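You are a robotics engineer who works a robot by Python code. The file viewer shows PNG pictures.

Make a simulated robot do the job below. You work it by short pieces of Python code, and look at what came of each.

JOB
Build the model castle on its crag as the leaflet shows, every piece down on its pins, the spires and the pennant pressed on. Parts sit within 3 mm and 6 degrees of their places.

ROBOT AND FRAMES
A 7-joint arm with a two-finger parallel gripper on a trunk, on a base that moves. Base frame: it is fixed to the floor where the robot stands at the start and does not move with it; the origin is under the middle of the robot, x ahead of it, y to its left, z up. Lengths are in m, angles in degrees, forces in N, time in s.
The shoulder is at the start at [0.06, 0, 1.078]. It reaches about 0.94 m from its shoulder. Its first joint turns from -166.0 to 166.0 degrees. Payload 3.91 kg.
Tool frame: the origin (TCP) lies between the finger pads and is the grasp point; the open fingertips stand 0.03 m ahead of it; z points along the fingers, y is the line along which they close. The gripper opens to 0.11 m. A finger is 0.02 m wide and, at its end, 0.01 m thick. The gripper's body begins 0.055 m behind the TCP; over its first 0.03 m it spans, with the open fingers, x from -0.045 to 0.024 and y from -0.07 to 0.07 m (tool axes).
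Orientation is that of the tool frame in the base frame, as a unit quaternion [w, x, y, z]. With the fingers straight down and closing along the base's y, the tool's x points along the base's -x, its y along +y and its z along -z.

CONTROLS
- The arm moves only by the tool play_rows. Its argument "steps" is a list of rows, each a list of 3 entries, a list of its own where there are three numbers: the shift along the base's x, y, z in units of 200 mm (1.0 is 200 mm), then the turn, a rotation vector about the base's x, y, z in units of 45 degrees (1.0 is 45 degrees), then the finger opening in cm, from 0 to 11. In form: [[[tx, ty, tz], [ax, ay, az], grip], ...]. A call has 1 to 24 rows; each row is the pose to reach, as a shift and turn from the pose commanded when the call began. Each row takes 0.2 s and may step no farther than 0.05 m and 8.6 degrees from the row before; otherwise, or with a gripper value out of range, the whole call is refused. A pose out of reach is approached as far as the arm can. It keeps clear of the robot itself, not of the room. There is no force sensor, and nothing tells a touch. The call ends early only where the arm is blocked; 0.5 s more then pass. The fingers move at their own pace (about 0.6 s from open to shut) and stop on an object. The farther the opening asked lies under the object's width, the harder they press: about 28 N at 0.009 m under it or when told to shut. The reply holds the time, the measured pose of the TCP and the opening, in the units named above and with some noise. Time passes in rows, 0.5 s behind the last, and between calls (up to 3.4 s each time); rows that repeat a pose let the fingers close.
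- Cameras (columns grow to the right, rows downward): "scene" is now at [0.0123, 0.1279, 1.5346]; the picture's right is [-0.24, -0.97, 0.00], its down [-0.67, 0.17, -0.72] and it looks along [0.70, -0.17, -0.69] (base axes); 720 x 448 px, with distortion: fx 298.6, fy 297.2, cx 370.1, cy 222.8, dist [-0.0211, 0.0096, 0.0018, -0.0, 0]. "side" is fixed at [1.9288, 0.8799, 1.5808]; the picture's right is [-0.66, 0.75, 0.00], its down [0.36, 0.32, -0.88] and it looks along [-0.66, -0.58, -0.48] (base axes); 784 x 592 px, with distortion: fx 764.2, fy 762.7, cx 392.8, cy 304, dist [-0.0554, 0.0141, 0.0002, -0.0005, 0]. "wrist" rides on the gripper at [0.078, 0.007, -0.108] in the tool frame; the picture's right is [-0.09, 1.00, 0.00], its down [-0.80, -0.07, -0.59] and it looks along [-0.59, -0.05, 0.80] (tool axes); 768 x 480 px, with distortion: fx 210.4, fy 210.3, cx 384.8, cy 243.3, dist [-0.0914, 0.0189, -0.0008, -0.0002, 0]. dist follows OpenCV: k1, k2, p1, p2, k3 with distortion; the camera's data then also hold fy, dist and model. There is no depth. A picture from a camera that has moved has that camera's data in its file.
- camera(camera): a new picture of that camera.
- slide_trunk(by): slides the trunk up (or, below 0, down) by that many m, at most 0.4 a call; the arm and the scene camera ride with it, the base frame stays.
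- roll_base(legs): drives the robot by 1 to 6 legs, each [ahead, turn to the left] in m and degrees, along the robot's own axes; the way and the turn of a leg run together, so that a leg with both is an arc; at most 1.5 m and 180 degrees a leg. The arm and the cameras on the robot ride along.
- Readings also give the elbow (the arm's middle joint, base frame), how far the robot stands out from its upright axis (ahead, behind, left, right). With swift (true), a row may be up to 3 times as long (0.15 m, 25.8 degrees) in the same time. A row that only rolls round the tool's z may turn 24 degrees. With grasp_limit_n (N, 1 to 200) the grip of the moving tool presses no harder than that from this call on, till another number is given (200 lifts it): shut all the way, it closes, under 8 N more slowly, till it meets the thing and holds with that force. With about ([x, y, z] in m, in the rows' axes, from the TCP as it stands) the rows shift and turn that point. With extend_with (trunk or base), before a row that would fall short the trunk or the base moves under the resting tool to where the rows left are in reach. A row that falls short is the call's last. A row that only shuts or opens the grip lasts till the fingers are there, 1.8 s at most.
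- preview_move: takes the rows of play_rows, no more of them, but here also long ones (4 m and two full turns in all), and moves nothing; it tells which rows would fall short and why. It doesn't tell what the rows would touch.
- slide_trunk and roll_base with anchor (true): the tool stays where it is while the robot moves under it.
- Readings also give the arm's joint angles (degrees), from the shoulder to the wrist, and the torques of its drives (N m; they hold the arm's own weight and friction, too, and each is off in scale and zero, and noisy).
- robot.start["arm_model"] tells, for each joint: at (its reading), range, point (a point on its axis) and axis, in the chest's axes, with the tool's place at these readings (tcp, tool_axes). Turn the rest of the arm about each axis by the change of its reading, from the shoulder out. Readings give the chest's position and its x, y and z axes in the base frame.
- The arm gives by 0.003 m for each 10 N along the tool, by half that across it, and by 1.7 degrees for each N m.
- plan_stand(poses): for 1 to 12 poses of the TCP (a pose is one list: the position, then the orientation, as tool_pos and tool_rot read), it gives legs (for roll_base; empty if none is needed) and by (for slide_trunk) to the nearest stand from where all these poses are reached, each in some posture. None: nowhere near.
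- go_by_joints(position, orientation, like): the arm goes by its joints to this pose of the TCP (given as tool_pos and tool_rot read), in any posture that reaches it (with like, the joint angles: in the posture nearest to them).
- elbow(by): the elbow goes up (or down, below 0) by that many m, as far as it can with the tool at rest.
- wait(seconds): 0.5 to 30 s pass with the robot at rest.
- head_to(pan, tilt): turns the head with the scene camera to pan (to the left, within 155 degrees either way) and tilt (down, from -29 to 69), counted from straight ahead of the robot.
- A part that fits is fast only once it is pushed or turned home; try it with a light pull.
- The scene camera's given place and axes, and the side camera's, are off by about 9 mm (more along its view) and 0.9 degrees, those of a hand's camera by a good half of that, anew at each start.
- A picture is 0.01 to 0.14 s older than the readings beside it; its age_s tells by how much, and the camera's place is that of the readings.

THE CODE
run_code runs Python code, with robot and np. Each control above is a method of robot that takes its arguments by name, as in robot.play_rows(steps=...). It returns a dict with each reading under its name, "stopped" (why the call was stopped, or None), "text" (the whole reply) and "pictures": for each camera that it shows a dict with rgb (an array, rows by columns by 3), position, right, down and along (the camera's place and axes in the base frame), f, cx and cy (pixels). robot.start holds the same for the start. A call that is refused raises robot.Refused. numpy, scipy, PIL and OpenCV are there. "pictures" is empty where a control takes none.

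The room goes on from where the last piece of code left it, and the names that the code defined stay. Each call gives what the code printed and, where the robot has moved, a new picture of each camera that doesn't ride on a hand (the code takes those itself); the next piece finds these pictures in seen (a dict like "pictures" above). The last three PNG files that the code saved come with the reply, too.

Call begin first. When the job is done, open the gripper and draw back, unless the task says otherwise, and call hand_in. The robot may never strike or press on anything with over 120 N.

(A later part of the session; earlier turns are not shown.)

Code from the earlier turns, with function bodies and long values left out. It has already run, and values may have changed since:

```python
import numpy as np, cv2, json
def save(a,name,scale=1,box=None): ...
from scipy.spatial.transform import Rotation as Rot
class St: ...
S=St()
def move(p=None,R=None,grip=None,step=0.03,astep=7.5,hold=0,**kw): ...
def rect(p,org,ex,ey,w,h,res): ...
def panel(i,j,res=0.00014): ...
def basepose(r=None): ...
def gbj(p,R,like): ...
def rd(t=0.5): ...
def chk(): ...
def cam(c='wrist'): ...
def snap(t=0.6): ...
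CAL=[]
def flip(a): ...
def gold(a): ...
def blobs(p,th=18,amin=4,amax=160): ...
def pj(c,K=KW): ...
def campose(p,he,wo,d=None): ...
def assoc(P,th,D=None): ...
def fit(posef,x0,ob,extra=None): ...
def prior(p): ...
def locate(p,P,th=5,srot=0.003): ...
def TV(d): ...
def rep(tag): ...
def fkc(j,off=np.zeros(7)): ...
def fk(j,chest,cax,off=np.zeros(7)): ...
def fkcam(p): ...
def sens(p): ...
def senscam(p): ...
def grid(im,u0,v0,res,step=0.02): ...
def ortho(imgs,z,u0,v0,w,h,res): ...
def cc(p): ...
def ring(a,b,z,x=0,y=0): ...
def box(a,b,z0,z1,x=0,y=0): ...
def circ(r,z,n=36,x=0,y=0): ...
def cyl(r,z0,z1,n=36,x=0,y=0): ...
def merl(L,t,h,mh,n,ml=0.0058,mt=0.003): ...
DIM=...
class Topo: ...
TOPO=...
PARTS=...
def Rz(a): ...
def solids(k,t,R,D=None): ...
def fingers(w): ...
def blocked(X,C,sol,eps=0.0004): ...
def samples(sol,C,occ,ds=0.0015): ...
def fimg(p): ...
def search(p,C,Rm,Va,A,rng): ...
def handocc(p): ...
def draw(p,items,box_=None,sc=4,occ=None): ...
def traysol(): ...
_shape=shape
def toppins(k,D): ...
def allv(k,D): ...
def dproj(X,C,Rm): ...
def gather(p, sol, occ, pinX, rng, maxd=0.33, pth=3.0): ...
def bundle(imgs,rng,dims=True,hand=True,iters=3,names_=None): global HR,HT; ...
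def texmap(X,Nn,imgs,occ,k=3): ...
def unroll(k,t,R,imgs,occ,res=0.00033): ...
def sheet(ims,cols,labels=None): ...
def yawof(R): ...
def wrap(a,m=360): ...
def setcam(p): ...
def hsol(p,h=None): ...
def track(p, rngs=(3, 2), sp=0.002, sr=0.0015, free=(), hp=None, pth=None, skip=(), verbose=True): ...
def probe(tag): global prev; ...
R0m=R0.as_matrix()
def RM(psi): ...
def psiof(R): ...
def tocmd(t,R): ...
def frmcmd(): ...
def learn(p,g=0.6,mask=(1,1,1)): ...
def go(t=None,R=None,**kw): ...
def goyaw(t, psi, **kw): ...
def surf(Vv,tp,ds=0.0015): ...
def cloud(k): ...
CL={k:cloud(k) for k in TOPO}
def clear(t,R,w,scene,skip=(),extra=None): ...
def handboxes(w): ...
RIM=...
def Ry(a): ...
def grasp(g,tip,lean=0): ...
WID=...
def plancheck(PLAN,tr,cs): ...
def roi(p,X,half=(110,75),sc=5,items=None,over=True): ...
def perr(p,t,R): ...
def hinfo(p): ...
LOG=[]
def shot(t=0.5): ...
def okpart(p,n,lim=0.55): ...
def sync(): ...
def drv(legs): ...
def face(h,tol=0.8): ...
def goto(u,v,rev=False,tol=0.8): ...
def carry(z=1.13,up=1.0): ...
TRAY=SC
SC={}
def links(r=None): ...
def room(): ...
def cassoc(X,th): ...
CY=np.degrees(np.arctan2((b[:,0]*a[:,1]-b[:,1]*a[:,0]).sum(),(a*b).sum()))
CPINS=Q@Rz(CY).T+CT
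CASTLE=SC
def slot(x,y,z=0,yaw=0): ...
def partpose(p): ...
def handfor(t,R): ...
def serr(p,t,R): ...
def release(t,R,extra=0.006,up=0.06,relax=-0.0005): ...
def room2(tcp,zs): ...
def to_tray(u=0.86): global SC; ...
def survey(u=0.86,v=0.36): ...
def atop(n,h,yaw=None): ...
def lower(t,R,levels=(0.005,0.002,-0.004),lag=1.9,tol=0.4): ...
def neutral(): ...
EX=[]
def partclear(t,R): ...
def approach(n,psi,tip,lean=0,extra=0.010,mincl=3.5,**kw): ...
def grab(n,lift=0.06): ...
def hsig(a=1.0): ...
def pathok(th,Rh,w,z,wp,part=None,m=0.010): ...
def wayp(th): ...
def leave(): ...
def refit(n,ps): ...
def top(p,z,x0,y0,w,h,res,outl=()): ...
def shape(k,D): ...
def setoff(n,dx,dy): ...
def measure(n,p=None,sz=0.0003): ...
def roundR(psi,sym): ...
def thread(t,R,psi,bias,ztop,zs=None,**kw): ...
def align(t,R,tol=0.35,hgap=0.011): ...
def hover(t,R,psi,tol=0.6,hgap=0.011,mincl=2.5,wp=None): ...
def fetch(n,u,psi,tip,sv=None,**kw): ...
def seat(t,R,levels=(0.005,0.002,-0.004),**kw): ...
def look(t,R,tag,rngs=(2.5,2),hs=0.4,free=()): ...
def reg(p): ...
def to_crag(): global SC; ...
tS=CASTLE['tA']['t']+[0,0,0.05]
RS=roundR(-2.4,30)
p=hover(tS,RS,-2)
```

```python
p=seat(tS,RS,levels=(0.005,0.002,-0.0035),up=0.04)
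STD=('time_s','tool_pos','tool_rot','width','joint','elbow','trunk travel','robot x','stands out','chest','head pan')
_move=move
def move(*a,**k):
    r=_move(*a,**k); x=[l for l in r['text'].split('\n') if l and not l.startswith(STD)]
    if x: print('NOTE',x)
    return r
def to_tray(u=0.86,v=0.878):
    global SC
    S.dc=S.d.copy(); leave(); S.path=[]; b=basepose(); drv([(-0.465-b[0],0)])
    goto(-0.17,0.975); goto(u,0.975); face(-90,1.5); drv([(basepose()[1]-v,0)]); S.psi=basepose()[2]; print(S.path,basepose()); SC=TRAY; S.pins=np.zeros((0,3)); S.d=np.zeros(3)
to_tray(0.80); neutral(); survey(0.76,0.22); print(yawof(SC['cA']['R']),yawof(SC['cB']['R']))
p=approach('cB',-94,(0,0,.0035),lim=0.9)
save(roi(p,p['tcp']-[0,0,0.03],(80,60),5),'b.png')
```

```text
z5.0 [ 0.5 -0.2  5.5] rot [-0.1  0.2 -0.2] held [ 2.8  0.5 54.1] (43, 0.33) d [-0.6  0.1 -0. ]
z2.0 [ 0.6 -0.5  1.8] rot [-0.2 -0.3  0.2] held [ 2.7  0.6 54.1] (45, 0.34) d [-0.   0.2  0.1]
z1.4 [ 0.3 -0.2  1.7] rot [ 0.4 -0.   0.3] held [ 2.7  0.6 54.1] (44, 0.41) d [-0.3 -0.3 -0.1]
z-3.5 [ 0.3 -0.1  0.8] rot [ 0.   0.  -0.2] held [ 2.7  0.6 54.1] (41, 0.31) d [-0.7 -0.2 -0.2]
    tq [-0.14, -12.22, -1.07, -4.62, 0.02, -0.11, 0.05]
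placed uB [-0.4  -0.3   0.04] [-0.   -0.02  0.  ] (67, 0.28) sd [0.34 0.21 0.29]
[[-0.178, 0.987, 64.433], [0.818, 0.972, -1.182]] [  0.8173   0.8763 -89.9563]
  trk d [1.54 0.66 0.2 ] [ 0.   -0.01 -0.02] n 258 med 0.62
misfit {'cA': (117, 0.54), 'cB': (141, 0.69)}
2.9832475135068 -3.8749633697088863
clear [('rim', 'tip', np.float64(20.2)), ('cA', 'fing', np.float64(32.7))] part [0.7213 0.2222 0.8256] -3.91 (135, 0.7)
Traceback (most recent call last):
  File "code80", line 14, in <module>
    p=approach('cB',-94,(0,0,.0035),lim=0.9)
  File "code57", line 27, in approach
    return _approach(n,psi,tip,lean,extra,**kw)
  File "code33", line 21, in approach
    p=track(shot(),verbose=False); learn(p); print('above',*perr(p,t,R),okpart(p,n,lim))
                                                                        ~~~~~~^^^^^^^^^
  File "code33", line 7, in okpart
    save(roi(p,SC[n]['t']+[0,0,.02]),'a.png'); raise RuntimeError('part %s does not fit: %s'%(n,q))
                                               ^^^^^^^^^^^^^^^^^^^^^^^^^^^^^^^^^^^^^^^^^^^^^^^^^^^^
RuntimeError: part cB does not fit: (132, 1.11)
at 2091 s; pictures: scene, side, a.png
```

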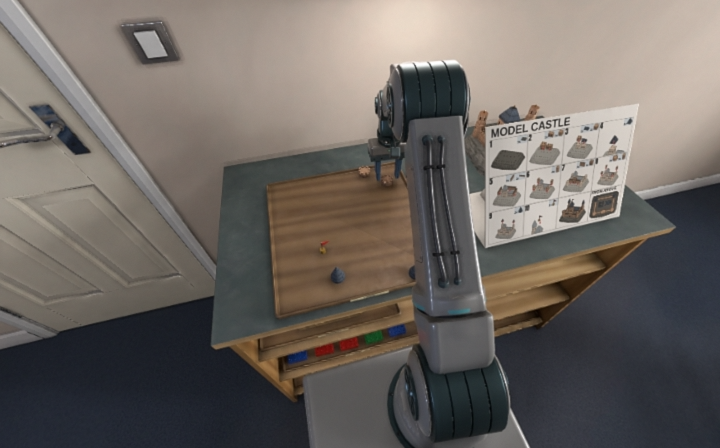

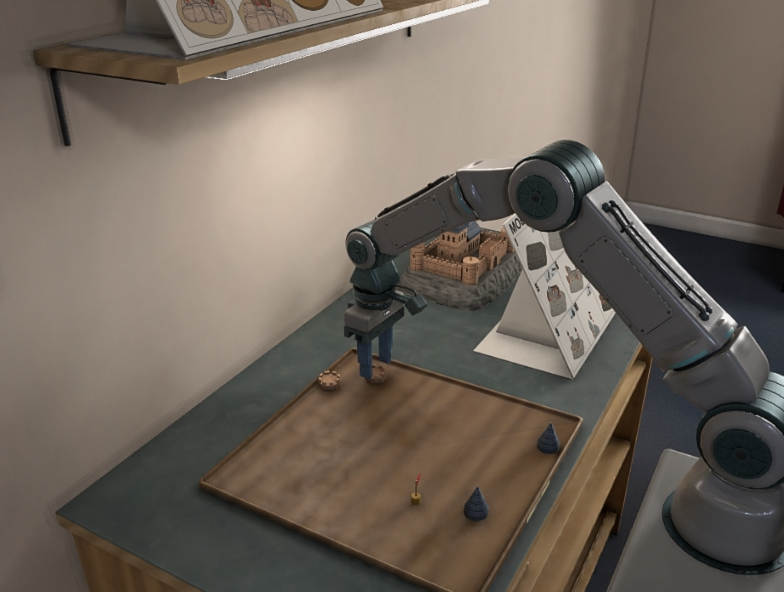

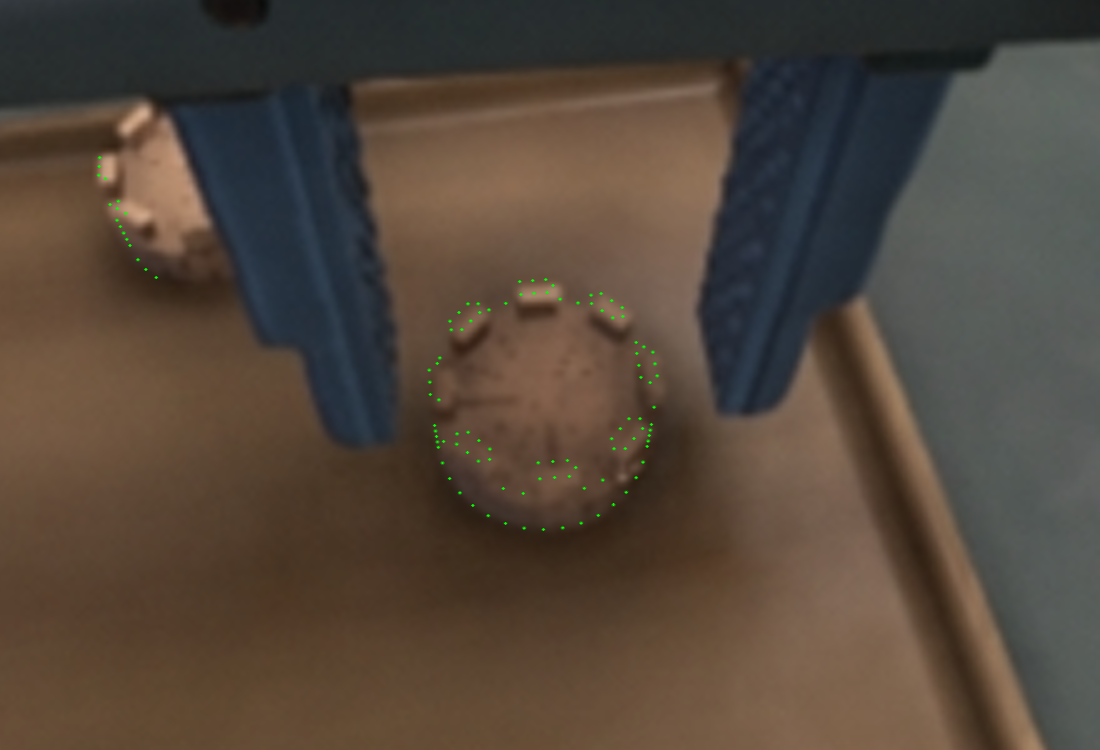

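```python
t,R=frmcmd(); go([t[0],t[1],0.94],step=0.008); go([0.75,0.30,0.94]); p=shot()
acc=np.mean([cam('side')['rgb'].astype('f4') for i in range(3)],0)
save((255*(acc[360:398,312:392]/255)**0.7).astype('u1'),'a.png',12)
def shape(k,D):
    if k=='cap': return [np.r_[circ(D['cb'],0),cyl(D['cr'],0.006,D['ch'])]]+[box(0.0026,0.0066,D['ch']-1e-4,D['ch']+D['cm'],D['cmr'],0)@Rz(a).T for a in range(0,360,45)]
    if k=='wl': return [box(D[k],D['wt'],0,D['wh'])]+merl(D[k],D['wt'],D['wh'],D['mh'],14,.0055)
    return _shape(k,D)
DIM.update(cb=0.0155,cr=0.0185,ch=0.014,cm=0.0055); TOPO['cap']=[Topo(v) for v in shape('cap',DIM)]
D0=dict(DIM)
for rng in(2,1.5): bundle(EX+CAL,rng,hand=False)
print({k:round(float(DIM[k])*1000,2) for k in('cb','cr','ch','cm','cmr','z0')},[np.round(PARTS[n][1:],4) for n in('cA','cB')])
DIM.update({k:v for k,v in D0.items() if k not in('cb','cr','ch','cm','cmr')})
for q in EX+CAL: q.pop('F',None)
for n in('cA','cB'): SC[n]['t']=np.array([*PARTS[n][1:3],DIM['z0']]); SC[n]['R']=Rz(PARTS[n][3])
S.d=np.zeros(3); setcam(p)
save(np.hstack([roi(p,np.array([0.748,0.195,0.835]),(70,45),4),roi(p,np.array([0.748,0.195,0.835]),(70,45),4,over=False)]),'b.png')
```

```text
n 59500 median |r| 0.246 HT [  80.7795   10.3518 -111.6284] [ 94.8569   0.2079 -36.617 ]
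n 58682 median |r| 0.234 HT [  80.7795   10.3518 -111.6284] [ 94.8569   0.2079 -36.617 ]
{'cb': 17.1, 'cr': 18.43, 'ch': 14.11, 'cm': 5.87, 'cmr': 16.61, 'z0': 825.53} [array([0.7776, 0.1651, 3.0792]), array([ 0.7212,  0.2225, -3.9083])]
at 2094 s; pictures: scene, side, a.png, b.png
```

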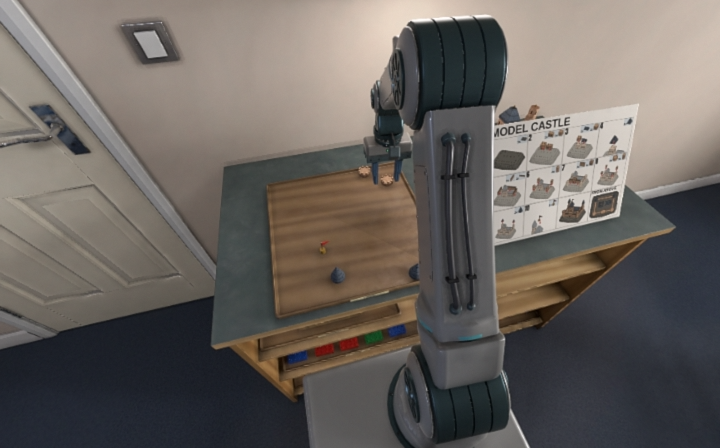

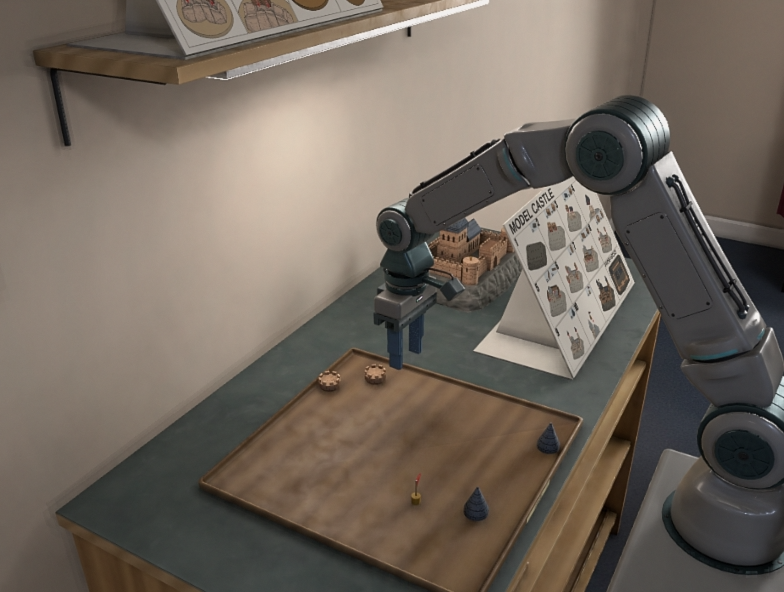

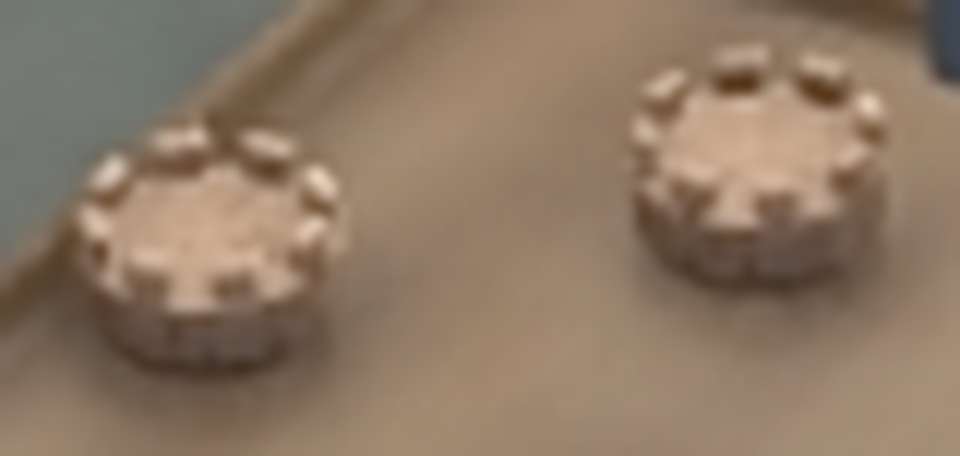

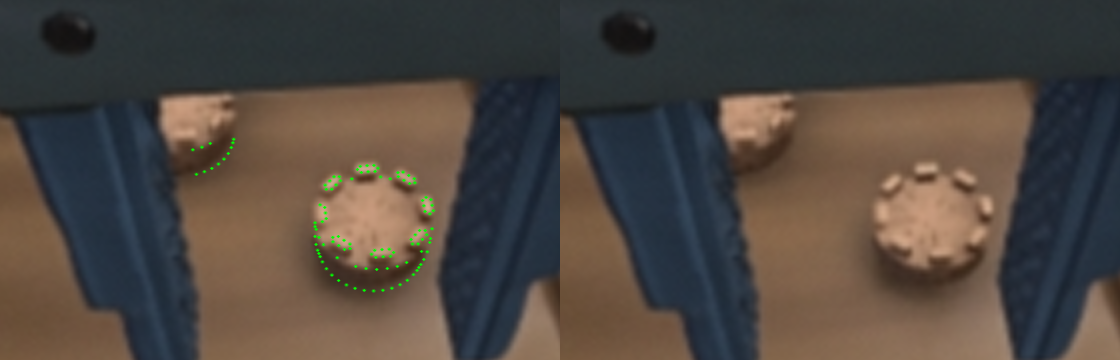

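```python
_shape3=shape
def shape(k,D):
    if k=='cap': return [np.r_[circ(0.0154,0),cyl(D['cr'],0.011,D['ch'])]]+[box(0.0026,0.0066,D['ch']-1e-4,D['ch']+D['cm'],D['cmr'],0)@Rz(a).T for a in range(0,360,45)]
    return _shape3(k,D)
TOPO['cap']=[Topo(v) for v in shape('cap',DIM)]; CL['cap']=cloud('cap')
def approach2(n,psi,tip,extra=0.010,lim=0.8,mincl=3.5):
    o=SC[n]; w=WID[o['k']]; fr={n:[0.0008,0.0008,0.0001,1e-4,1e-4,0.01 if o['k']=='cap' else 1e-5]}
    def tgt():
        o=SC[n]; t,R=grasp(psi+180-yawof(o['R']),tip); R=o['R']@R; return o['R']@t+o['t']-0.0004*R[:,1],R
    def tk(rngs=(2,1.5),free=()): 
        p=track(shot(),rngs,sp=0.0005,sr=0.0008,free=free,verbose=False); okpart(p,n,lim); return p
    t,R=tgt(); cl=min((clear(t+[0,0,dz],R,w+extra,SC,[n],RIM)[0] for dz in(0,0.02,0.04)),key=lambda c:c[2]); assert cl[2]>mincl,cl
    S.grip=(w+extra)*100; goyaw([t[0],t[1],0.985],psi); go([t[0],t[1],0.935],R,step=0.012)
    p=tk((3,2,1.5),fr); learn(p,0.8); t,R=tgt(); print('clear',cl,'part',SC[n]['t'],p['q'].get(n),(p['dx'][:3]*1000).round(1))
    go([t[0],t[1],max(t[2]+0.015,DIM['z0']+CL[o['k']][:,2].max()+0.034)],R,step=0.006); p=tk(); learn(p); print('above',perr(p,t,R)[0].round(1),p['q'].get(n),(p['dx'][:3]*1000).round(1))
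    go(t+[0,0,0.004],R,step=0.004); p=tk(); e,_=perr(p,t,R); assert np.abs(e-[0,0,4]).max()<3,e; learn(p)
    for i in range(4):
        go(t+[0,0,0.0003*i*(-1)**i],R,step=0.002); p=tk(); e,er=perr(p,t,R); print('at',e.round(2),er.round(2),p['q'].get(n),(p['dx'][:3]*1000).round(1))
        if np.abs(e).max()<0.8: break
        assert np.abs(e).max()<3; learn(p)
    S.last=p; return p
p=approach2('cB',-94,(0,0,.004),lim=1.0); a=roi(p,p['tcp']-[0,0,0.03],(70,55),4)
p=grab('cB',0.06); b=roi(p,p['tcp']-[0,0,0.03],(70,55),4); save(np.hstack([a,b]),'b.png')
```

```text
clear ('rim', 'tip', np.float64(19.7)) part [0.7213 0.2221 0.8256] (139, 0.33) [-0.3  0.1 -0. ]
above [ 1.4 -0.5 19.1] (134, 0.38) [-0.3  0.1  0. ]
at [ 0.54 -0.88  0.3 ] [-0.16  0.19  0.27] (123, 0.65) [-0.6 -0.  -0.1]
at [-0.6   0.47 -0.48] [-0.13  0.19  0.22] (121, 0.39) [-0.6 -0.1  0. ]
width 0.0364 held prior [-0.3469  1.1368 33.5144]
held cB [ 0.25  0.03 33.47] ypr [89.85 -0.19  0.16] (110, 0.89) w 0.0364
at 2109 s; pictures: scene, side, b.png
```

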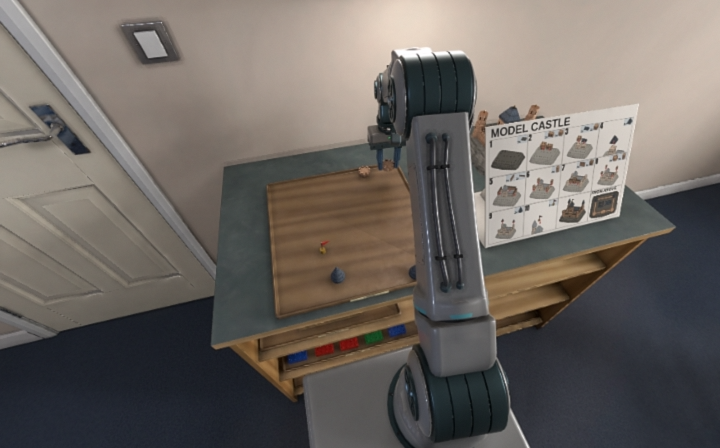

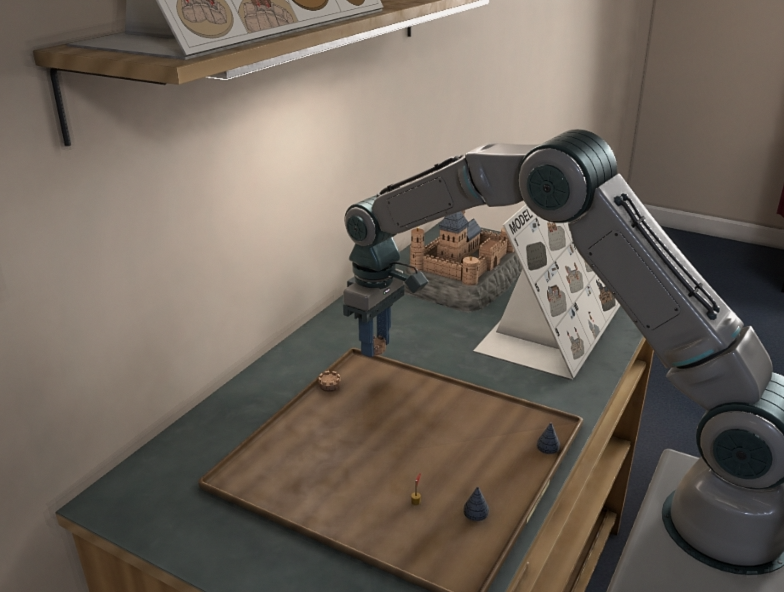

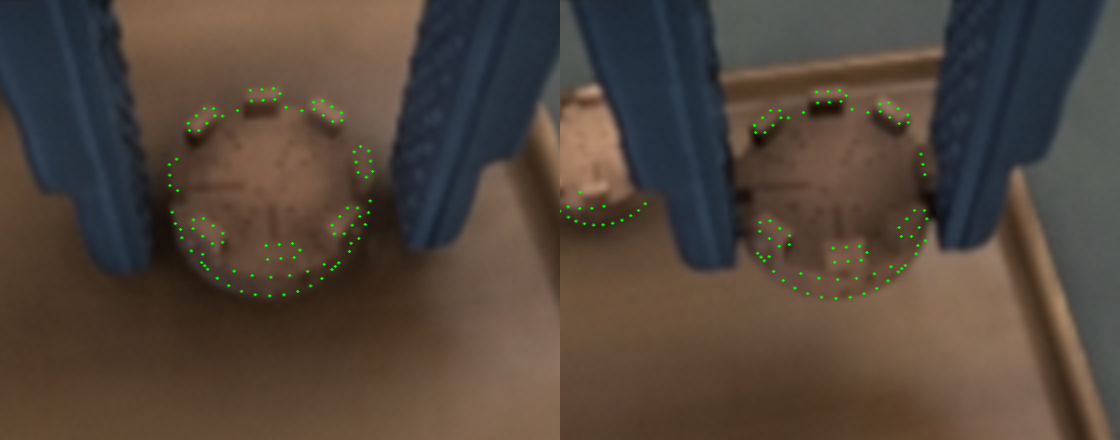

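```python
_hsig=hsig
def hsig(a=1.0):
    if S.held['k']=='cap': return np.array([0.00015,0.00015,0.0001,0.001,0.001,0.002])*a
    return _hsig(a)
S.held['t'][:2]=[0.0,0.0003]; S.held['R']=S.held['R0'].copy()
to_crag()
tS=CASTLE['tB']['t']+[0,0,0.05]; RS=roundR(-2.4,45); p=hover(tS,RS,-2)
save(roi(p,tS+[0,0,0.0],(90,70),4),'c.png')
```

```text
[-0.463, 0.42, 63.029] [-0.2924  0.4107 -2.9438]
zs 0.989 hand clear ('tB', 'tip', np.float64(5.8)) part clear [(1.9, 'tB'), (28.5, 'ws1')]
axis-dist shelf 0.172 leaflet 0.134 wall 0.250 [6.5, 42.0, -11.1, 66.7, 7.9, 71.8, -17.8]
high [ 1.6  0.7 40.2] rot [-0.3  0.2 -0.1] held [-0.   0.3 33.5] (119, 0.76) d [ 0.5 -0.5 -0.2]
misfit {'held': (119, 0.76)}
+16 [-1.4 -1.1 16.1] rot [ 0.2  0.  -0.1] held [-0.   0.3 33.5] (120, 0.78) d [0.5 0.6 0.1]
align [ 0.6  0.3 10.6] rot [ 0.1 -0.4 -0.1] held [ 0.   0.3 33.5] (121, 0.76) d [ 0.8 -0.   0.1]
align [-0.3 -0.6 11.2] rot [-0.2 -0.   0.2] held [ 0.   0.3 33.5] (117, 0.76) d [-0.1  0.4 -0.7]
align [-0.2 -0.6 11.2] rot [-0.2 -0.   0.2] held [ 0.   0.3 33.5] (117, 0.76) d [-0.2  0.3 -0.4]
align [-0.   0.3 12.1] rot [-0.1  0.   0.2] held [ 0.   0.3 33.5] (119, 0.75) d [-0.   0.  -0.2]
at 2151 s; pictures: scene, side, c.png
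```

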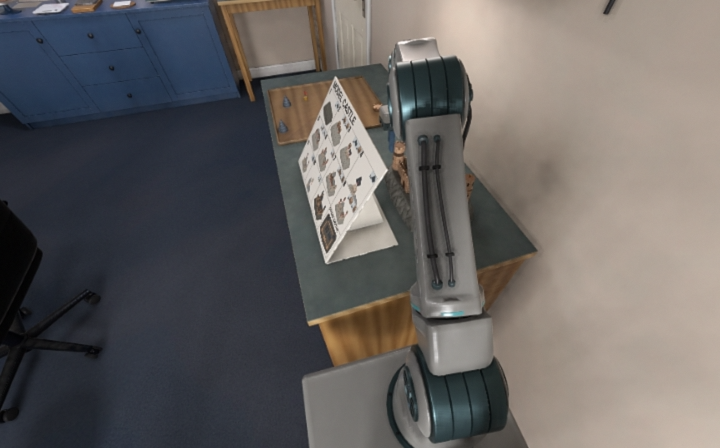

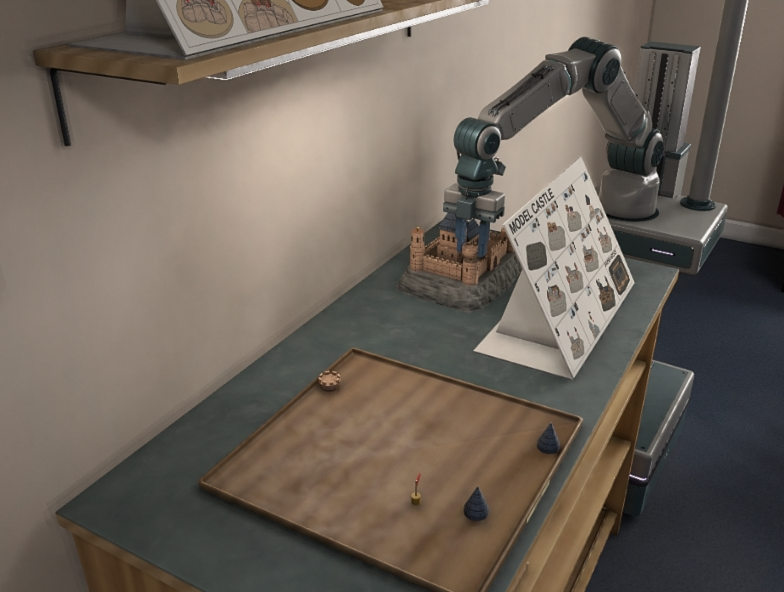

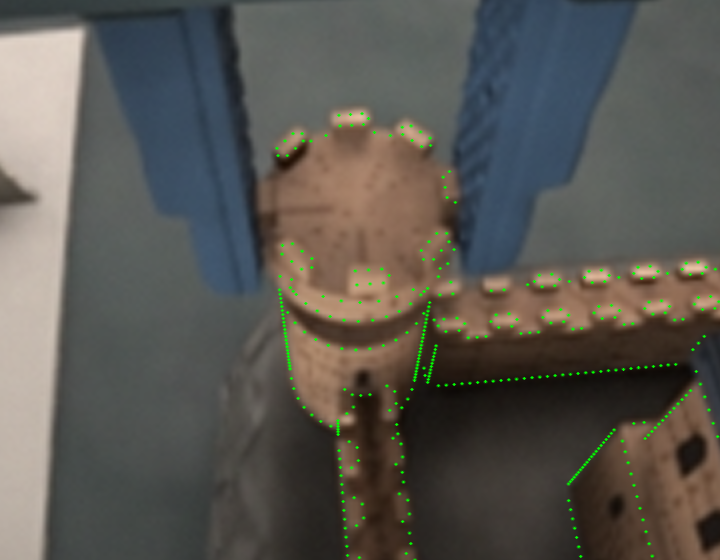

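```python
p=seat(tS,RS,levels=(0.005,0.002,-0.003),up=0.04)
to_tray(0.82); neutral()
p=approach2('cA',-87,(0,0,.004),lim=1.0); a=roi(p,p['tcp']-[0,0,0.03],(70,55),3)
p=grab('cA',0.06); b=roi(p,p['tcp']-[0,0,0.03],(70,55),3); save(np.hstack([a,b]),'b.png')
to_crag()
tS=CASTLE['tD']['t']+[0,0,0.05]; RS=roundR(-2.4,45); p=hover(tS,RS,-2)
save(roi(p,tS+[0,0,0.0],(90,70),4),'c.png')
```

```text
z5.0 [-0.   0.8  6. ] rot [-0.2 -0.  -0.3] held [ 0.   0.3 33.5] (120, 0.8) d [ 0.4 -0.4 -0.1]
z2.0 [-0.9  0.1  2.2] rot [ 0.3 -0.1  0.2] held [ 0.   0.3 33.5] (117, 0.68) d [-0.2  0.2 -0.1]
z1.4 [-1.  0.  2.] rot [-0.1 -0.  -0.3] held [-0.   0.3 33.4] (120, 0.72) d [ 0.2  0.2 -0.3]
z2.6 [0.1 0.7 3.9] rot [-0.1 -0.  -0.3] held [-0.   0.3 33.4] (119, 0.66) d [ 0.2 -0.4  0.8]
z1.4 [-0.3 -0.3  2.3] rot [-0.1 -0.   0.2] held [-0.   0.3 33.4] (118, 0.68) d [ 0.3 -0.1  0.4]
z-3.0 [ 0.8 -0.3 -0.1] rot [-0.1  0.2  0.2] held [-0.   0.3 33.4] (120, 0.78) d [-0.3 -0.1 -0.1]
    tq [-0.32, -18.07, -0.45, -5.8, 0.03, 0.28, 0.02]
placed cB [ 0.42 -0.3   0.05] [ 0.01  0.   -0.01] (129, 0.35) sd [0.29 0.24 0.29]
[[-0.169, 0.976, 61.689], [0.84, 0.966, -1.177]] [  0.8409   0.8804 -89.8742]
clear ('rim', 'tip', np.float64(9.4)) part [0.778  0.1648 0.8256] (135, 0.37) [-0.1  0.1 -0.1]
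above [ 0.6  0.  20.7] (138, 0.36) [-0.1 -0.2  0.1]
at [ 0.13 -0.03 -0.52] [ 0.06 -0.09 -0.08] (130, 0.37) [ 0.3 -0.7  0.4]
width 0.0361 held prior [ 0.0053  0.2129 33.4827]
held cA [ 0.06  0.41 33.5 ] ypr [90.16  0.09 -0.06] (114, 1.06) w 0.0361
[-0.47, 0.416, 62.543] [-0.2912  0.4078 -2.7404]
zs 0.989 hand clear ('tD', 'tip', np.float64(5.8)) part clear [(1.9, 'tD'), (28.5, 'wm2')]
axis-dist shelf 0.151 leaflet 0.125 wall 0.260 [6.8, 15.8, -12.6, 109.5, 4.2, 55.0, -21.7]
high [ 1.4 -0.7 42.3] rot [0.1 0.3 0.1] held [ 0.1  0.4 33.5] (111, 1.13) d [-0.3  0.3  1.3]
misfit {'held': (111, 1.13)}
+16 [ 0.7 -0.6 15. ] rot [-0.1 -0.3  0.2] held [ 0.1  0.4 33.5] (114, 1.22) d [-0.3 -0.4  0.1]
align [-0.3  1.9 10.7] rot [-0.  -0.2  0.1] held [ 0.1  0.4 33.5] (112, 1.13) d [-0.5 -0.2  0.2]
align [-0.6  1.  10.6] rot [ 0.1  0.2 -0.4] held [ 0.1  0.4 33.5] (114, 1.13) d [-0.   0.3  0.2]
align [ 0.3  0.7 12.4] rot [0.1 0.2 0.1] held [ 0.1  0.4 33.5] (113, 1.14) d [ 0.1  0.1 -0.2]
align [ 0.  -0.8 11.4] rot [-0.1 -0.2  0.1] held [ 0.1  0.4 33.5] (111, 1.15) d [-0.2 -0.2  0.1]
align [ 0.1  0.2 12.1] rot [-0.  -0.2  0.1] held [ 0.1  0.4 33.5] (115, 1.15) d [-0.3  0.  -0.2]
at 2253 s; pictures: scene, side, a.png, b.png, c.png
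```

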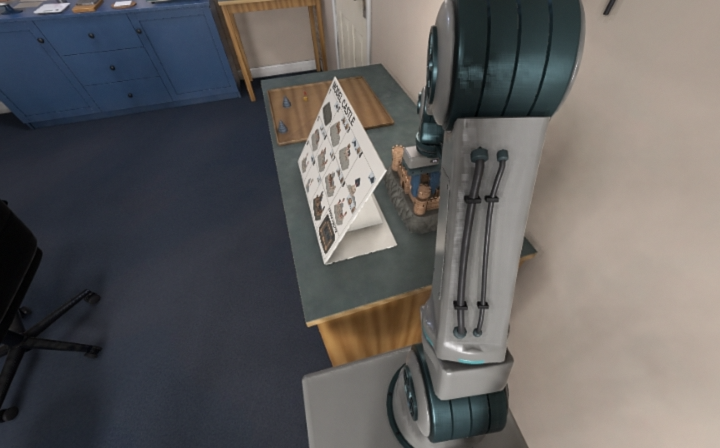

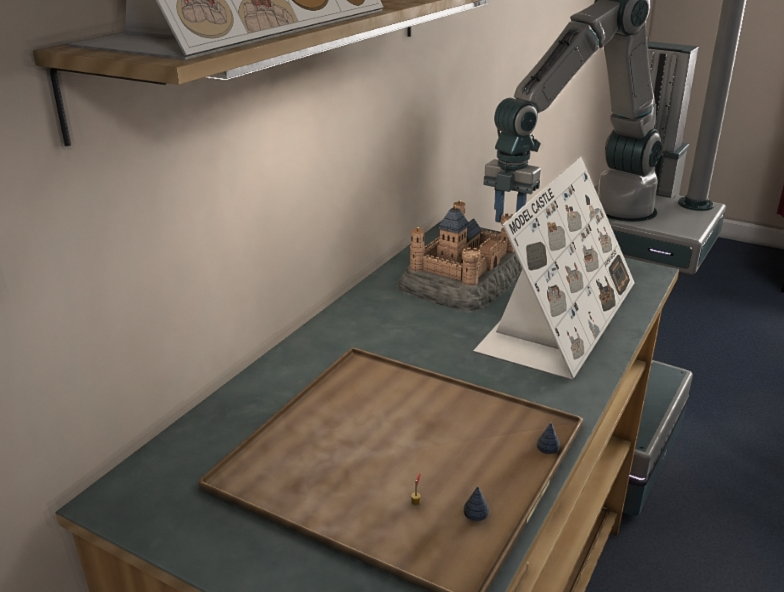

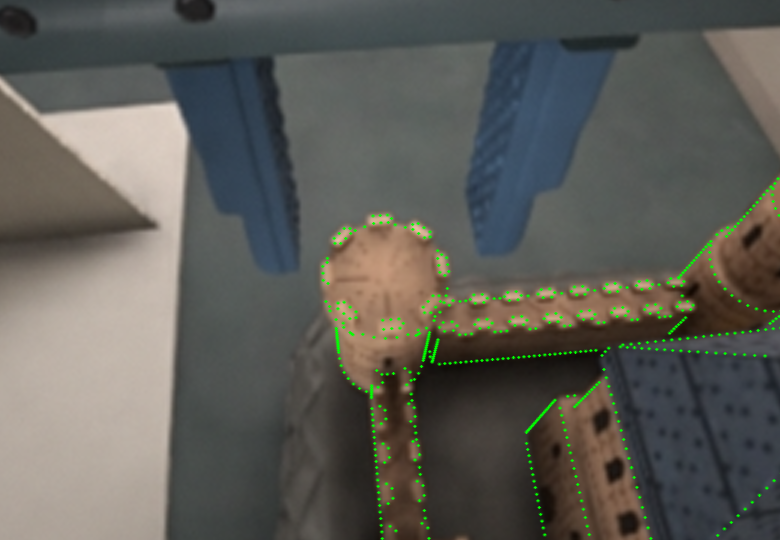

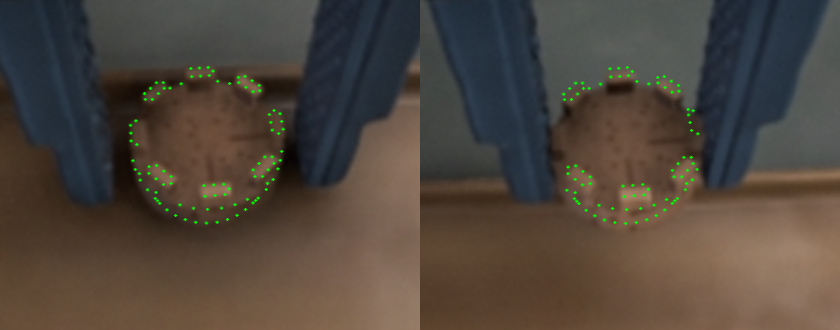

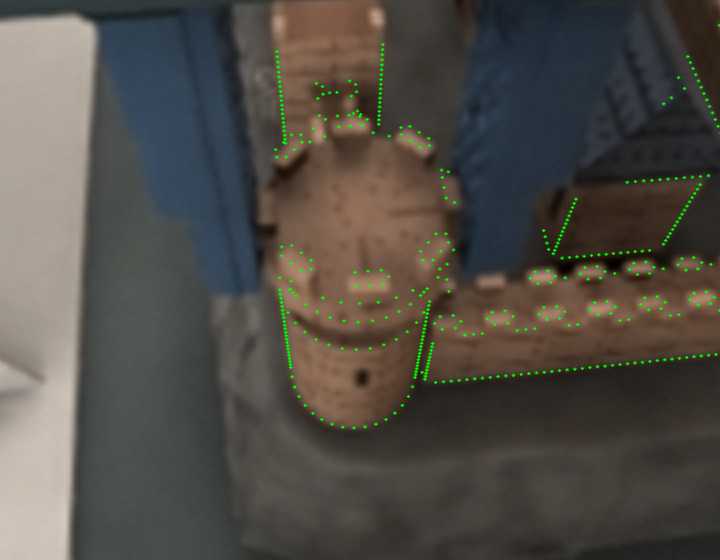

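```python
h=S.held; hs0=(h['t'].copy(),h['R'].copy())
for sig in([0.002,0.0003,0.0001,0.001,0.001,0.01],[0.002,0.0003,0.002,0.001,0.05,0.01]):
    for q in LOG[-3:]:
        h['t']=hs0[0]+[0.001,0,0]; h['R']=hs0[1].copy(); track(q,(2,1.5,1.5),sp=0.0005,hp=np.array(sig),verbose=False); hinfo(q)
h['t']=hs0[0]+[0.001,0,0]; h['R']=hs0[1].copy(); track(p,(2,1.5,1.5),sp=0.0005,hp=np.array([0.002,0.0003,0.0001,0.001,0.001,0.01]),verbose=False); hinfo(p)
save(np.hstack([roi(p,tS+[0,0,0.025],(45,45),7),roi(p,tS+[0,0,0.025],(45,45),7,over=False)]),'c.png')
```

```text
held cA [ 1.89  0.33 33.51] ypr [90.15  0.09 -0.06] (117, 0.6) w 0.0361
held cA [ 1.65  0.36 33.51] ypr [90.15  0.09 -0.06] (113, 0.4) w 0.0361
held cA [ 1.68  0.41 33.51] ypr [90.16  0.09 -0.06] (115, 0.45) w 0.0361
held cA [ 3.12  0.32 31.57] ypr [90.17  0.09  1.04] (118, 0.44) w 0.0361
held cA [ 3.06  0.41 31.66] ypr [90.15  0.09  1.04] (112, 0.38) w 0.0361
held cA [ 3.1   0.41 31.49] ypr [90.16  0.09  0.79] (115, 0.47) w 0.0361
held cA [ 1.68  0.41 33.51] ypr [90.16  0.09 -0.06] (115, 0.45) w 0.0361
at 2253 s; pictures: c.png
```

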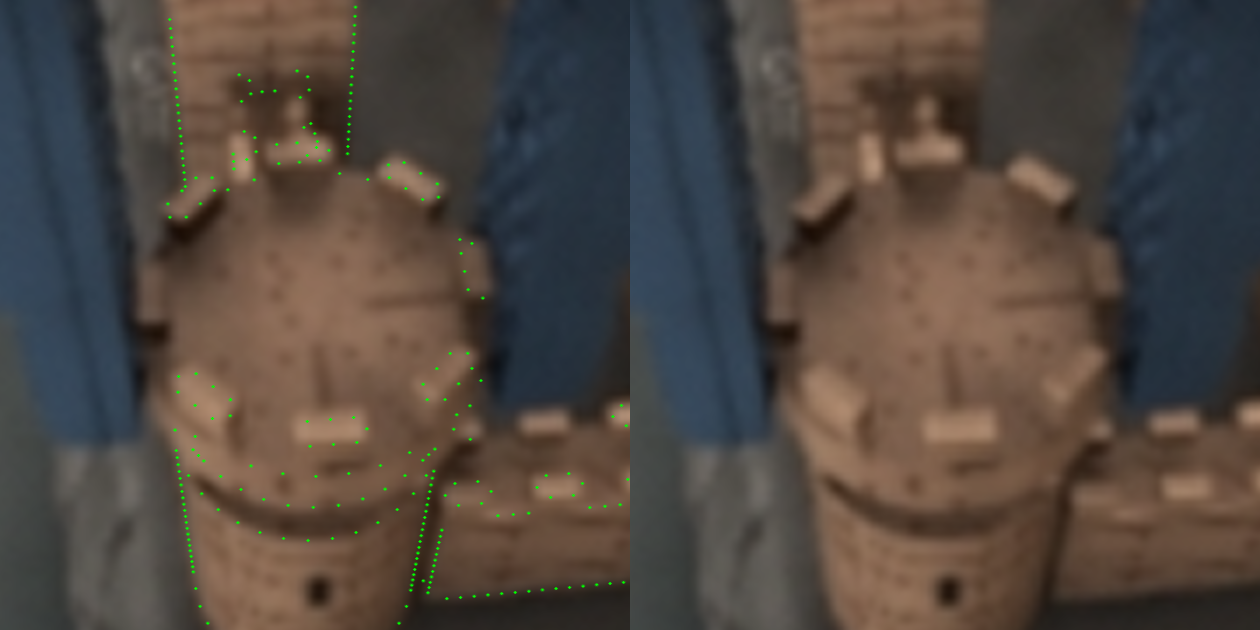

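```python
p=align(tS,RS,0.6)
p=seat(tS,RS,levels=(0.005,0.002,-0.003),up=0.04)
t,R=frmcmd(); go([t[0],t[1],1.05],step=0.01); VW=[]
for u,v in((0.27,0.25),(0.40,0.24)):
    go([u,v,1.045],step=0.02); VW.append(track(shot(),(2,1.5),sp=0.001,skip=('cA','cB'))); print(room())
CO=[circ(.0185,0,40,x,-.062) for x in(-.092,.092)]
save(np.hstack([top(VW[1],0.07,-.125,-.03,.066,.066,0.00015,CO),top(VW[0],0.07,.059,-.03,.066,.066,0.00015,CO)]),'b.png')
```

```text
align [ 0.4 -0.6 10.9] rot [0.1 0.3 0.1] held [ 1.7  0.4 33.5] (117, 0.48) d [ 0.1  0.3 -0.3]
align [-0.6 -0.3 11.9] rot [0.1 0.2 0.1] held [ 1.7  0.4 33.5] (117, 0.47) d [0.3 0.  0.2]
align [-0.3  0.6 11.7] rot [ 0.  -0.2 -0.4] held [ 1.7  0.4 33.5] (120, 0.52) d [ 0.1 -0.1  0.3]
align [ 0.3 -0.6 12.7] rot [-0.1 -0.3  0.1] held [ 1.7  0.4 33.5] (118, 0.48) d [-0.1 -0.5 -0. ]
z5.0 [0.1 0.4 5. ] rot [-0.2  0.   0.1] held [ 1.7  0.4 33.5] (118, 0.5) d [-0.4  0.2 -0.2]
z2.0 [ 0.  -0.1  1.6] rot [-0.2  0.   0.1] held [ 1.7  0.4 33.5] (118, 0.46) d [ 0.2  0.2 -0.5]
z-3.0 [ 0.4 -0.3  0.6] rot [ 0.  -0.1  0.1] held [ 1.7  0.4 33.5] (119, 0.47) d [-0.5 -0.3  0.3]
    tq [-0.24, -10.56, -0.47, -5.3, 0.04, -0.62, 0.01]
placed cA [-0.52 -0.49 -0.02] [0.01 0.   0.  ] (137, 0.74) sd [0.28 0.25 0.29]
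  trk d [-0.23  1.07  0.36] [ 0.05 -0.02  0.04] n 1588 med 0.26
axis-dist shelf 0.127 leaflet 0.150 wall 0.259
  trk d [0.37 0.45 0.18] [ 0.07  0.12 -0.01] n 1279 med 0.26
axis-dist shelf 0.130 leaflet 0.156 wall 0.249
at 2273 s; pictures: scene, side, a.png, b.png
```

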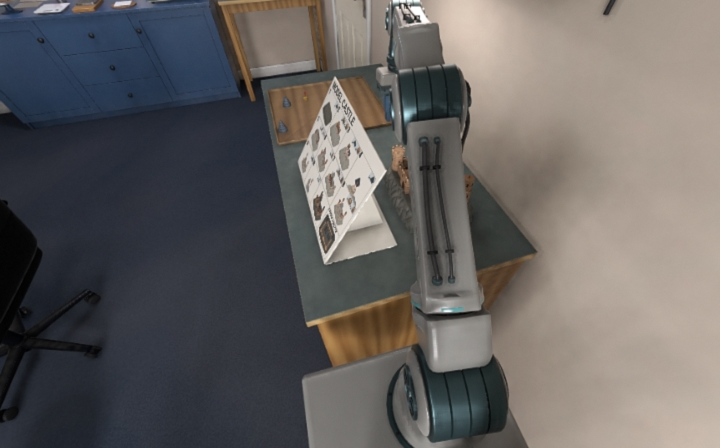

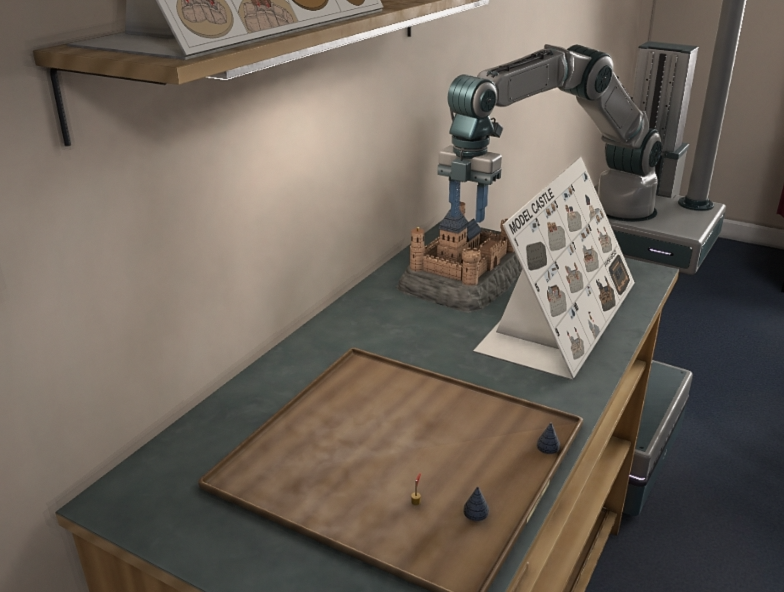

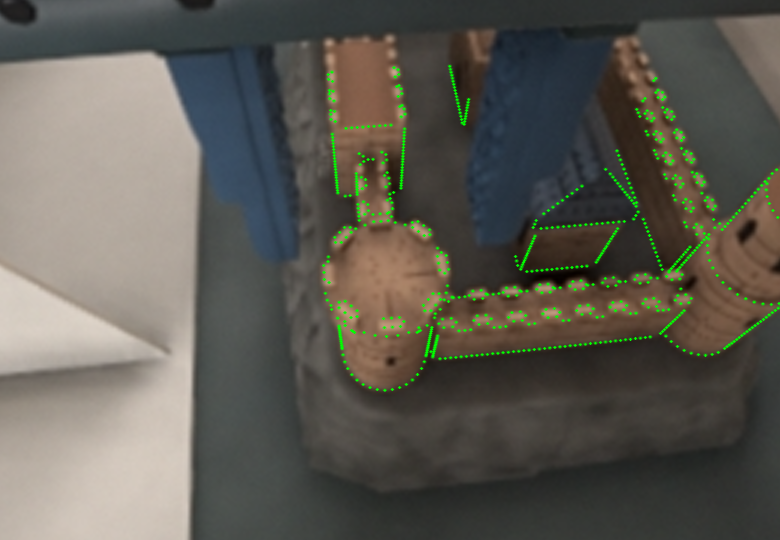

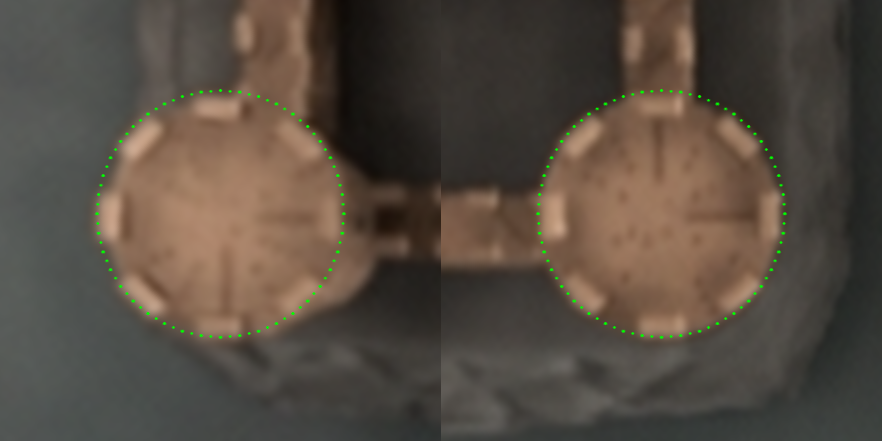

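```python
def to_crag():
    global SC
    S.path=[]; carry(); neutral(); b=basepose(); drv([((b[1]-0.975),0)])
    goto(-0.17,0.975,True); goto(-0.468,0.397,True); face(-3,1.0); drv([(-0.291-basepose()[0],0)]); S.psi=basepose()[2]; print(S.path[-1],basepose()); SC=CASTLE; S.pins=CPINS; S.d=S.dc.copy()
for n in('cA','cB'): CASTLE[n]['t'][:2]=slot(.092 if n=='cA' else -.092,-.062)[0][:2]
go([0.30,0.24,1.045]); to_tray(0.90,0.935); neutral()
p=approach2('sA',-90,(0,0,.0018),lim=0.8); a=roi(p,p['tcp']-[0,0,0.015],(70,55),4)
p=grab('sA',0.06); b=roi(p,p['tcp']-[0,0,0.015],(70,55),4); save(np.hstack([a,b]),'b.png')
to_crag()
tS=CASTLE['uA']['t']+[0,0,0.036]; RS=roundR(-2.4,1); p=hover(tS,RS,-2)
save(roi(p,tS+[0,0,0.0],(90,70),4),'c.png')
```

```text
[[-0.169, 0.974, 62.119], [0.883, 0.97, -0.109]] [  0.8843   0.9372 -89.1415]
clear ('rim', 'tip', np.float64(51.2)) part [0.9303 0.5087 0.8256] (68, 0.25) [ 0.1  0.4 -0. ]
above [ 1.7  0.2 46.4] (113, 0.38) [-0.1  0.6 -0.4]
at [ 0.5  -0.01 -0.19] [0.16 0.01 0.08] (107, 0.48) [-0.1  0.7 -0.7]
width 0.0327 held prior [-0.0741 -0.0982 31.614 ]
held sA [-0.14  0.24 31.54] ypr [89.92 -0.04  0.96] (84, 0.42) w 0.0327
[-0.466, 0.402, 64.491] [-0.2878  0.3947 -2.7234]
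zs 1.023 hand clear ('uA', 'tip', np.float64(6.0)) part clear [(2.0, 'uA'), (29.6, 'pyr')]
axis-dist shelf 0.139 leaflet 0.172 wall 0.127 [15.6, 46.8, -14.8, 52.7, 11.2, 80.7, -27.8]
high [-0.7  0.1 40.5] rot [-0.1 -0.2 -0.2] held [-0.1  0.4 31.5] (86, 0.32) d [ 0.7 -0.  -0.8]
+16 [ 0.5  0.  16.1] rot [-0.1 -0.4 -0.2] held [ 0.   0.4 31.5] (91, 0.33) d [ 0.7 -0.4 -0.8]
align [-0.7  0.4 10.6] rot [ 0.  -0.1  0.3] held [ 0.2  0.4 31.5] (91, 0.33) d [ 0.2 -0.5 -0.1]
align [-0.2 -0.8 12. ] rot [-0.  -0.2  0.3] held [ 0.2  0.4 31.5] (89, 0.31) d [ 0.6  0.  -0.2]
align [-0.2  0.  10.5] rot [ 0.   0.1 -0.1] held [ 0.2  0.4 31.5] (91, 0.28) d [ 0.8  0.5 -0.2]
at 2357 s; pictures: scene, side, b.png, c.png
```

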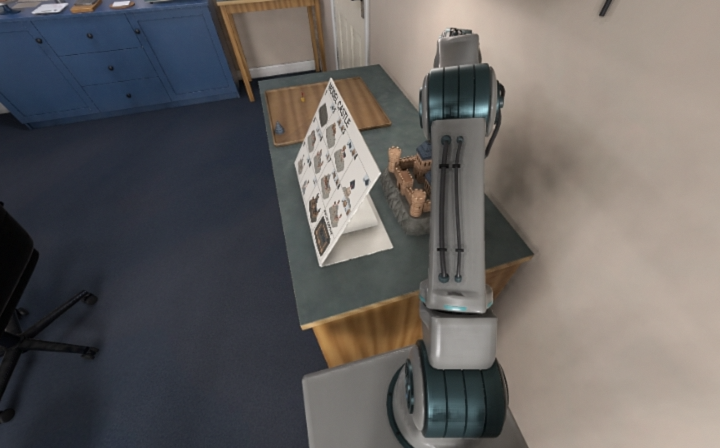

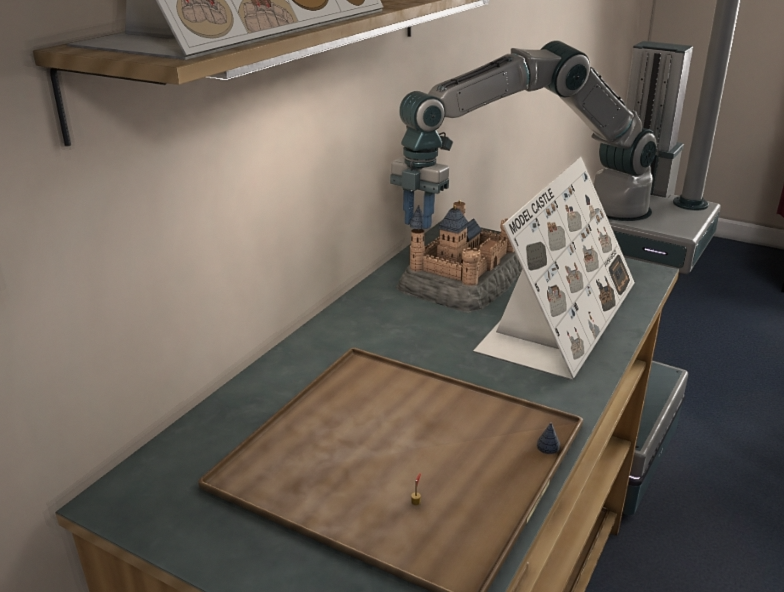

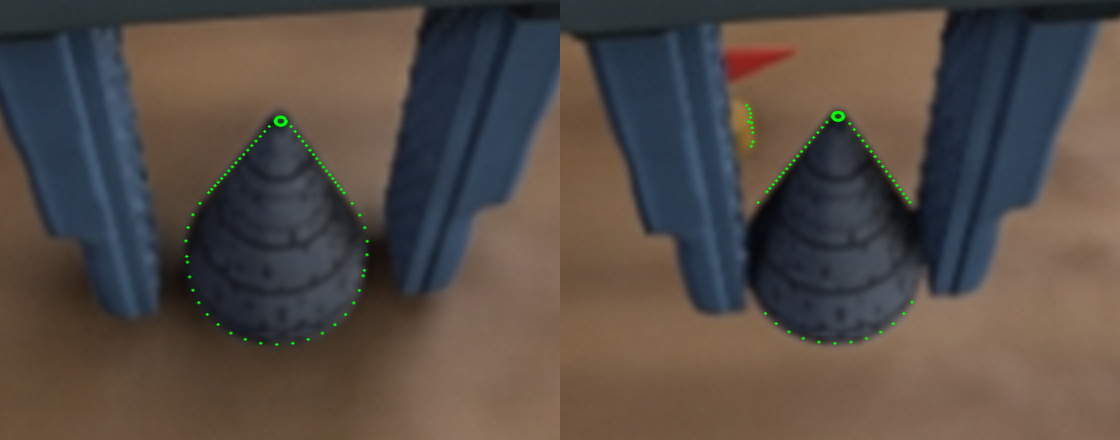

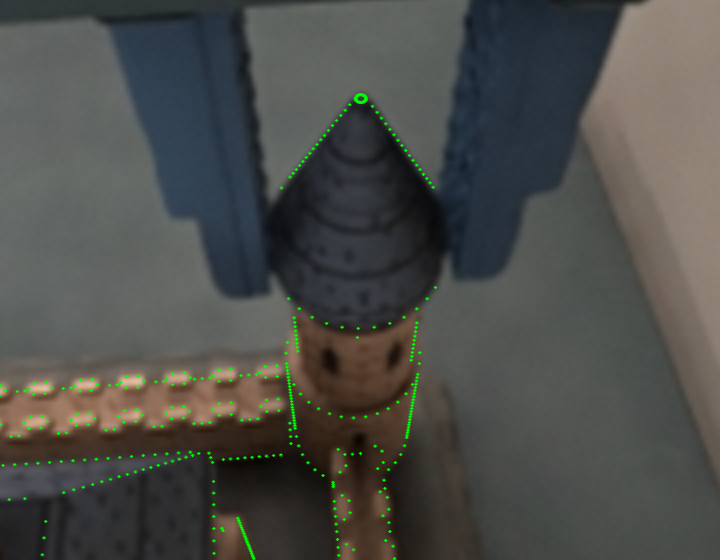

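```python
hinfo(p); h=S.held; print(Rot.from_matrix(R0m@h['R0']).as_euler('ZYX',degrees=True))
_hsig2=hsig
def hsig(a=1.0):
    if S.held['k']=='spire': return np.array([0.0005,0.0005,0.0003,0.001,0.001,1e-5])*a
    return _hsig2(a)
DIM['sh']=0.045; h['R']=h['R0'].copy(); CL['spire']=cloud('spire')
p=align(tS,RS,0.5)
def press(t,R,levels):
    th,Rh=handfor(t,R)
    for z in levels:
        go(th+[0,0,z/1000],Rh,step=0.001); p,e,er=look(t,R,'z%.1f'%z,hs=0.6); print('      tq',S.r['joint torques'][1],S.r['joint torques'][3],S.r['joint torques'][5],'hand z',round((p['tcp'][2]-th[2])*1000,1),'w',S.r['width'])
    return p
p=press(tS,RS,[7,5,3,1,-1,-3])
save(roi(p,tS+[0,0,0.0],(90,70),4),'c.png'); q=cam('side'); save(q['rgb'][195:275,390:470],'b.png',7)
```

```text
held sA [ 0.19  0.4  31.51] ypr [89.92 -0.05  1.87] (91, 0.28) w 0.0326
[89.9195 -0.0109 -0.1576]
align [ 0.6 -0.3 10.4] rot [ 0.1  0.1 -0.2] held [ 0.1  0.5 31.5] (92, 0.38) d [-0.  -0.1 -0.2]
align [ 0.5 -0.2 12.3] rot [ 0.   0.1 -0.2] held [-0.   0.5 31.4] (86, 0.48) d [ 0.1 -0.7  0.5]
z7.0 [0.8 0.6 7.2] rot [ 0.1  0.1 -0.2] held [-0.1  0.5 31.4] (92, 0.38) d [-0.1 -0.5 -0. ]
      tq -23.28 -8.51 -0.02 hand z 7.1 w 0.0326
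z5.0 [0.4 0.6 5.1] rot [ 0.1  0.1 -0.2] held [-0.1  0.5 31.4] (92, 0.38) d [-0.1  0.1 -0.3]
      tq -23.35 -8.3 0.05 hand z 5.1 w 0.0326
z3.0 [0.4 0.5 3.1] rot [ 0.1  0.1 -0.2] held [-0.1  0.4 31.4] (86, 0.41) d [-0.2  0.1  0.1]
      tq -23.46 -8.41 0.0 hand z 3.0 w 0.0326
z1.0 [0.3 0.5 1.7] rot [ 0.1  0.  -0.2] held [-0.1  0.5 31.4] (89, 0.39) d [ 0.2 -0.3 -0.1]
      tq -22.92 -8.34 -0.01 hand z 1.6 w 0.0326
z-1.0 [ 0.   0.2 -0. ] rot [-0.1  0.1 -0.2] held [-0.1  0.5 31.3] (90, 0.36) d [ 0.1 -0.4 -0.4]
      tq -22.39 -7.93 0.07 hand z -0.1 w 0.0326
z-3.0 [ 0.   0.1 -0.2] rot [-0.   0.2 -0.1] held [-0.1  0.5 31.3] (88, 0.38) d [-0.  -0.6 -0.3]
      tq -19.45 -6.1 0.08 hand z -0.3 w 0.0326
at 2367 s; pictures: scene, side, c.png, b.png
```

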